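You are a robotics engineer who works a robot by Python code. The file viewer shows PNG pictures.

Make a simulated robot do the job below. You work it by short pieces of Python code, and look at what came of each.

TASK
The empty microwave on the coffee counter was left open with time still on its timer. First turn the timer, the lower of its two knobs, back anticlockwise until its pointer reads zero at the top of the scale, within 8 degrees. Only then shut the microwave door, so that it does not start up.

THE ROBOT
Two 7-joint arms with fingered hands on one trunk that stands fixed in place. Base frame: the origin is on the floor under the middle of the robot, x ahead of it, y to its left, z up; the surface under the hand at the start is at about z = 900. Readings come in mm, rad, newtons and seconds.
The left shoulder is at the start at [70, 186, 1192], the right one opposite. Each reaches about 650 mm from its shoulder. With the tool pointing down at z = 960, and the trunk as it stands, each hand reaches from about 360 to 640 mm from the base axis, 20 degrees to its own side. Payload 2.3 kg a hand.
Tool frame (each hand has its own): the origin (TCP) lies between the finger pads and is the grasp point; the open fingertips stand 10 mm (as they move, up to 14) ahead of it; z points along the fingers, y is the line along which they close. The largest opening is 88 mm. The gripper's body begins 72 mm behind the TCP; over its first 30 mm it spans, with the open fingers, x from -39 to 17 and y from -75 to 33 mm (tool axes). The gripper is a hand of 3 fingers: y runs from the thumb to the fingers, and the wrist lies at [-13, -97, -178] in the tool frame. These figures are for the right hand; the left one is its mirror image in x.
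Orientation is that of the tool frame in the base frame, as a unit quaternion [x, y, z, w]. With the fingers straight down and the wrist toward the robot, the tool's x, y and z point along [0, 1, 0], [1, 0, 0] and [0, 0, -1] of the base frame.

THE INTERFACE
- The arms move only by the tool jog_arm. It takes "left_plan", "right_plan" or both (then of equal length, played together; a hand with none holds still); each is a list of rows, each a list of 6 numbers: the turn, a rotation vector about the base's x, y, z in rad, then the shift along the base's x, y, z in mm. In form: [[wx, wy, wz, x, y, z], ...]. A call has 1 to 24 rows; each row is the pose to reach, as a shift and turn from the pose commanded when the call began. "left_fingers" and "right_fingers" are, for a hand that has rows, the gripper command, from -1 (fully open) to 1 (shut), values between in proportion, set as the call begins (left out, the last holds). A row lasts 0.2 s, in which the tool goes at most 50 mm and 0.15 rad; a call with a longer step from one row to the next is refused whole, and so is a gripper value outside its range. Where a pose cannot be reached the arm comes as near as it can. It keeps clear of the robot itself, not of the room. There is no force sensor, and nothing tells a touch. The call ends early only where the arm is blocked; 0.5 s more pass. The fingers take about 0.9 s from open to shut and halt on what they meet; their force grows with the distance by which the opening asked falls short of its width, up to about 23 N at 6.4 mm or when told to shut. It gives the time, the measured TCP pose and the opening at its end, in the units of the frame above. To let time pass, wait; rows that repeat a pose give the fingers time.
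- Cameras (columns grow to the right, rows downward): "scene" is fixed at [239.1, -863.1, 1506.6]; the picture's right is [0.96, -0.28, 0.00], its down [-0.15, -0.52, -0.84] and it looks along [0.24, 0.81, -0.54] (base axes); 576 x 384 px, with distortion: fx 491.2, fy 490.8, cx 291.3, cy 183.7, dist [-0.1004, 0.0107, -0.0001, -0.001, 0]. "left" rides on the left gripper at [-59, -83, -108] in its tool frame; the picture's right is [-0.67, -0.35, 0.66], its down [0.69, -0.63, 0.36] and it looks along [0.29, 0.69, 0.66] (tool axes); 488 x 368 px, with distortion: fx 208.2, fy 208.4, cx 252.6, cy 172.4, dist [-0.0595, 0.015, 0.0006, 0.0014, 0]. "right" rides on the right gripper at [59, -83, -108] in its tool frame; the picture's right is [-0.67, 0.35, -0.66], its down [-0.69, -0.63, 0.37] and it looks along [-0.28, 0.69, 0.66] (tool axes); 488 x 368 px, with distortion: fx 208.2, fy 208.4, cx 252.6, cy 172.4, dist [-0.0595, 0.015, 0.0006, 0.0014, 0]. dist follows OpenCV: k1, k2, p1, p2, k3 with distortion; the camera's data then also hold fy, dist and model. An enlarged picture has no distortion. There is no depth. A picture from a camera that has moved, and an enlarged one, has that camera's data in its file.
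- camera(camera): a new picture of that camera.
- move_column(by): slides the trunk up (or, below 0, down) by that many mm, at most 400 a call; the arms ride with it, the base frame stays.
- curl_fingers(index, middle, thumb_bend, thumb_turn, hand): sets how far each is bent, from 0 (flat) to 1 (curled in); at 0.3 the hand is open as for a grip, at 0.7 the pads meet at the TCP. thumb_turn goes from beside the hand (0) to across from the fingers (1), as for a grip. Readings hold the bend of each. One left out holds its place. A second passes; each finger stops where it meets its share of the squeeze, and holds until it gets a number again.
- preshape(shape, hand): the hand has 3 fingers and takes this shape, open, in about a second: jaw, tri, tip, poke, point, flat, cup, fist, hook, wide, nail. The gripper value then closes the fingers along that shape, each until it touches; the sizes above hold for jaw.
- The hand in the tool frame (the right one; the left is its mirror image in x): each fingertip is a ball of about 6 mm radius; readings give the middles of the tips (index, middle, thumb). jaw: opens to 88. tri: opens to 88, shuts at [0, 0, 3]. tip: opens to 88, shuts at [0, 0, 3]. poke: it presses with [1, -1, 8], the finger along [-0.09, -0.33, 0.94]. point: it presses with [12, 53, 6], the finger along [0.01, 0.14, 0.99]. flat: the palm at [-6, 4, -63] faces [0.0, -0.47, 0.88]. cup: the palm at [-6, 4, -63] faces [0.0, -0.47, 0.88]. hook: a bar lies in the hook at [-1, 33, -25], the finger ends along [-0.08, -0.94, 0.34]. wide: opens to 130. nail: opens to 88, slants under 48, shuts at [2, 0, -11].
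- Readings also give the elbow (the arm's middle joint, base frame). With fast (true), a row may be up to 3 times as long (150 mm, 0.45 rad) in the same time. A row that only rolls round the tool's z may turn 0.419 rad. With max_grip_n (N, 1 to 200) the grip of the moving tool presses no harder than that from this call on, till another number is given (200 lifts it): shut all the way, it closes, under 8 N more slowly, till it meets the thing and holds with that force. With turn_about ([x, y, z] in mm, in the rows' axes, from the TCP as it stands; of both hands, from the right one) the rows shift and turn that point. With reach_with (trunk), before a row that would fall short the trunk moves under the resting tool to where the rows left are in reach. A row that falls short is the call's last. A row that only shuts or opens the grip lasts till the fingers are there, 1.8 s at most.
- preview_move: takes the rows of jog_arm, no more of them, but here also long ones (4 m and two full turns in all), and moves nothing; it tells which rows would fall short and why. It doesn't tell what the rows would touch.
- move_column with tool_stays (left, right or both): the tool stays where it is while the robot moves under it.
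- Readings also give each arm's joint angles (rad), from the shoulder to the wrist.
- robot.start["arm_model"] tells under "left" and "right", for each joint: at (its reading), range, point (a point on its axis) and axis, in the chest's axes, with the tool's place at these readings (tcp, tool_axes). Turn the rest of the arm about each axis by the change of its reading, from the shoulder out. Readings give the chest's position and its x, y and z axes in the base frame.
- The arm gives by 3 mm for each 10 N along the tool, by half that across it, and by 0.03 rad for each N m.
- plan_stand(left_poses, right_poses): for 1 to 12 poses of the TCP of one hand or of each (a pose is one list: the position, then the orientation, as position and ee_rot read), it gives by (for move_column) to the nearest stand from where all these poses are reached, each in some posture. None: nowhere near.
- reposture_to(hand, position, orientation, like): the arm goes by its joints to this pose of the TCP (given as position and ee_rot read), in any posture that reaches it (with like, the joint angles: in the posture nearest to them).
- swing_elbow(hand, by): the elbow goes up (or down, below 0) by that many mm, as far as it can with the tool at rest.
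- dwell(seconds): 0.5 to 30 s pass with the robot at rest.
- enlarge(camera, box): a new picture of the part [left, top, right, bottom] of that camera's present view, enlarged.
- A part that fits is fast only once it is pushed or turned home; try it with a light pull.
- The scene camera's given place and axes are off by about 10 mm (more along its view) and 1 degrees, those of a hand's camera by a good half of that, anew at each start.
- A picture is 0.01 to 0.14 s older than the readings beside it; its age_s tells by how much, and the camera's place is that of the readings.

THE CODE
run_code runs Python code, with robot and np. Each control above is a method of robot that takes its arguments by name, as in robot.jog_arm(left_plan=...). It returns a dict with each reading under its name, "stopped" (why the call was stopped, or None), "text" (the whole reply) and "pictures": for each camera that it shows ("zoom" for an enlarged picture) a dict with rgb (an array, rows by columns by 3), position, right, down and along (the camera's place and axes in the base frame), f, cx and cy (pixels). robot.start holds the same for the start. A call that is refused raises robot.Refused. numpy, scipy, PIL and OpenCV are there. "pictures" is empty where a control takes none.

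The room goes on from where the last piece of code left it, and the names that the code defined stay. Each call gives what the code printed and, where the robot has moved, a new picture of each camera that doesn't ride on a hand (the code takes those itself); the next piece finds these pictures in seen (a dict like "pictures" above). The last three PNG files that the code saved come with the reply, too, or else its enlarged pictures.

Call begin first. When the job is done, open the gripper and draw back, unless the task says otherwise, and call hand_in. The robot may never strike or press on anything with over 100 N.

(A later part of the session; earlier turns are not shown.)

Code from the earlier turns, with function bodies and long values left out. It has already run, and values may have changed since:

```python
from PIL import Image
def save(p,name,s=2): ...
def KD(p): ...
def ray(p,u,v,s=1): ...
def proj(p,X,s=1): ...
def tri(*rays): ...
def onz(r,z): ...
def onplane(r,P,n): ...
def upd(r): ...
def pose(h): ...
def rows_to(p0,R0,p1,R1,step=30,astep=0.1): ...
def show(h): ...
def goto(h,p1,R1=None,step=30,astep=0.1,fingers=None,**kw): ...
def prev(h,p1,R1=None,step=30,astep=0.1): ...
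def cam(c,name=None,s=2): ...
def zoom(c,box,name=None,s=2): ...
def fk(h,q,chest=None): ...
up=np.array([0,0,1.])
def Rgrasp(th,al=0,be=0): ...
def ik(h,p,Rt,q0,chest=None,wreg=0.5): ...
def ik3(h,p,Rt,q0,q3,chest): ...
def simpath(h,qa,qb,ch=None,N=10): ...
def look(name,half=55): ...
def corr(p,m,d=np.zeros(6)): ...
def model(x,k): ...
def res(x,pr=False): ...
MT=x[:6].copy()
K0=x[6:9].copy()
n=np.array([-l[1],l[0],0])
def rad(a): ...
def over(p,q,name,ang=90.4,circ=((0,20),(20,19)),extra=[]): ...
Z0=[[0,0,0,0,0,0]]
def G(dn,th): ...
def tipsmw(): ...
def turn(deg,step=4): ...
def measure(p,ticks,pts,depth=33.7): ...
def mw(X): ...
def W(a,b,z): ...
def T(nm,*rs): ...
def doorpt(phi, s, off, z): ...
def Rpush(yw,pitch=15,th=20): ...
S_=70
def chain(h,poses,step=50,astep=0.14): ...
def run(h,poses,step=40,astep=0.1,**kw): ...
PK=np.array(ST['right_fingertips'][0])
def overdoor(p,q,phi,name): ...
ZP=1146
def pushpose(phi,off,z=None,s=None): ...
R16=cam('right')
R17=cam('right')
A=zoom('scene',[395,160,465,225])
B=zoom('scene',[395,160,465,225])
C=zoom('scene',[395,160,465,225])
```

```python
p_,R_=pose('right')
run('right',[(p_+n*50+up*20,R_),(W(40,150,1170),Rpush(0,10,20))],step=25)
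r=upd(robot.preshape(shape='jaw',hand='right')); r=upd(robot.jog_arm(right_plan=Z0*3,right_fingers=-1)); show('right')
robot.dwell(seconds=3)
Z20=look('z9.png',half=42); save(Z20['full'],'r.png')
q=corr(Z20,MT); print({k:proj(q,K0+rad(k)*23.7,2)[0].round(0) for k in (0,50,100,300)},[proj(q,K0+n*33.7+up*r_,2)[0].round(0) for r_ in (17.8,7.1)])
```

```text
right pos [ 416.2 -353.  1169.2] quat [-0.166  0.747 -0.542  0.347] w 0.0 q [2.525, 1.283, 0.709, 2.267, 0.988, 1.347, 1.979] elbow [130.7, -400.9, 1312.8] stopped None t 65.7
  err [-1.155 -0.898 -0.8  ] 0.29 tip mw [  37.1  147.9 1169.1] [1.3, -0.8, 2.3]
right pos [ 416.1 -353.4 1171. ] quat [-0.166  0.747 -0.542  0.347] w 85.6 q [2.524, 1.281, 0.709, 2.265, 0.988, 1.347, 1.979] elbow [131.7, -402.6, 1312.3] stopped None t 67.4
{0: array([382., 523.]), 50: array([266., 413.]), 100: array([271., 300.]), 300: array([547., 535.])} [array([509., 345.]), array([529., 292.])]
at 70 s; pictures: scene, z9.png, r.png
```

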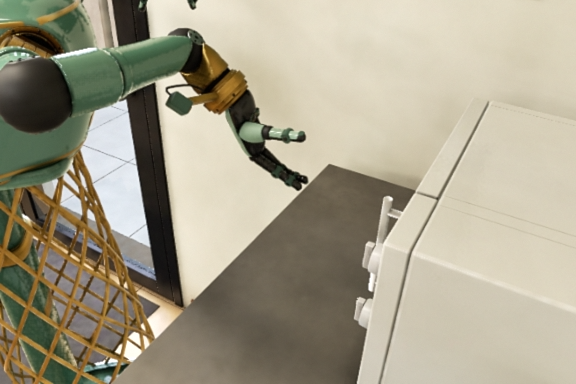

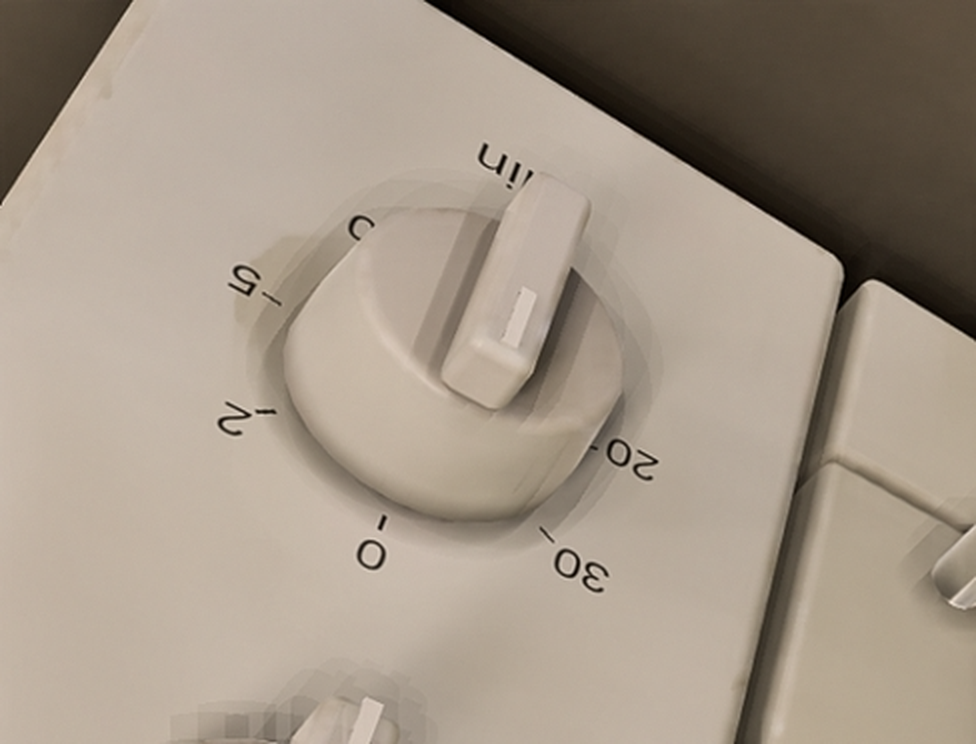

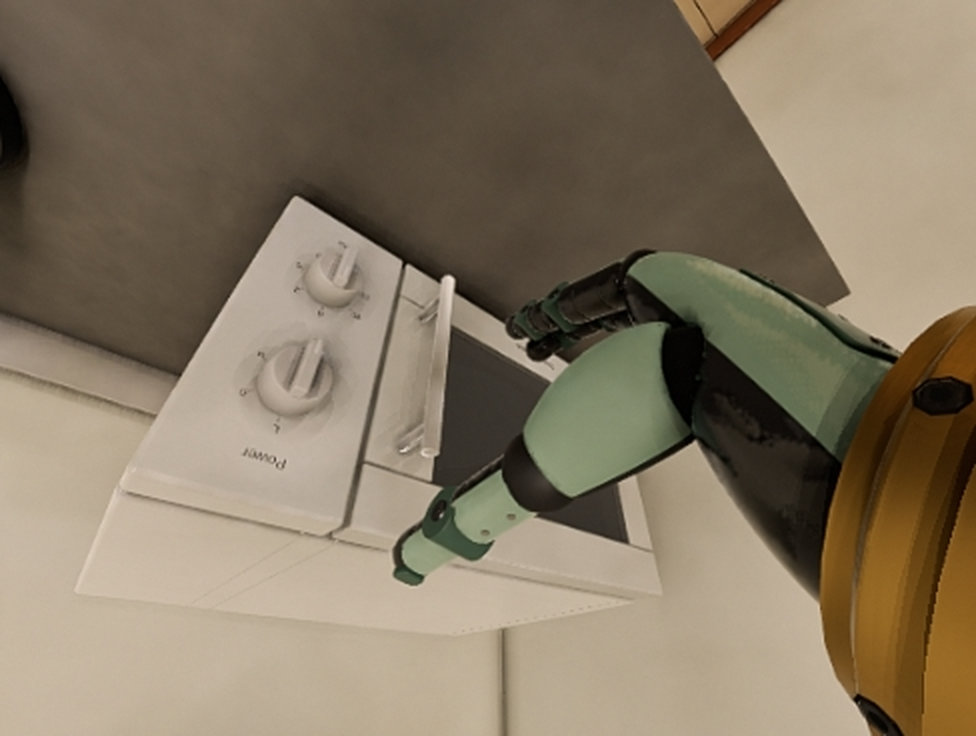

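Request:
hand_in()

```text
Handed in.
```

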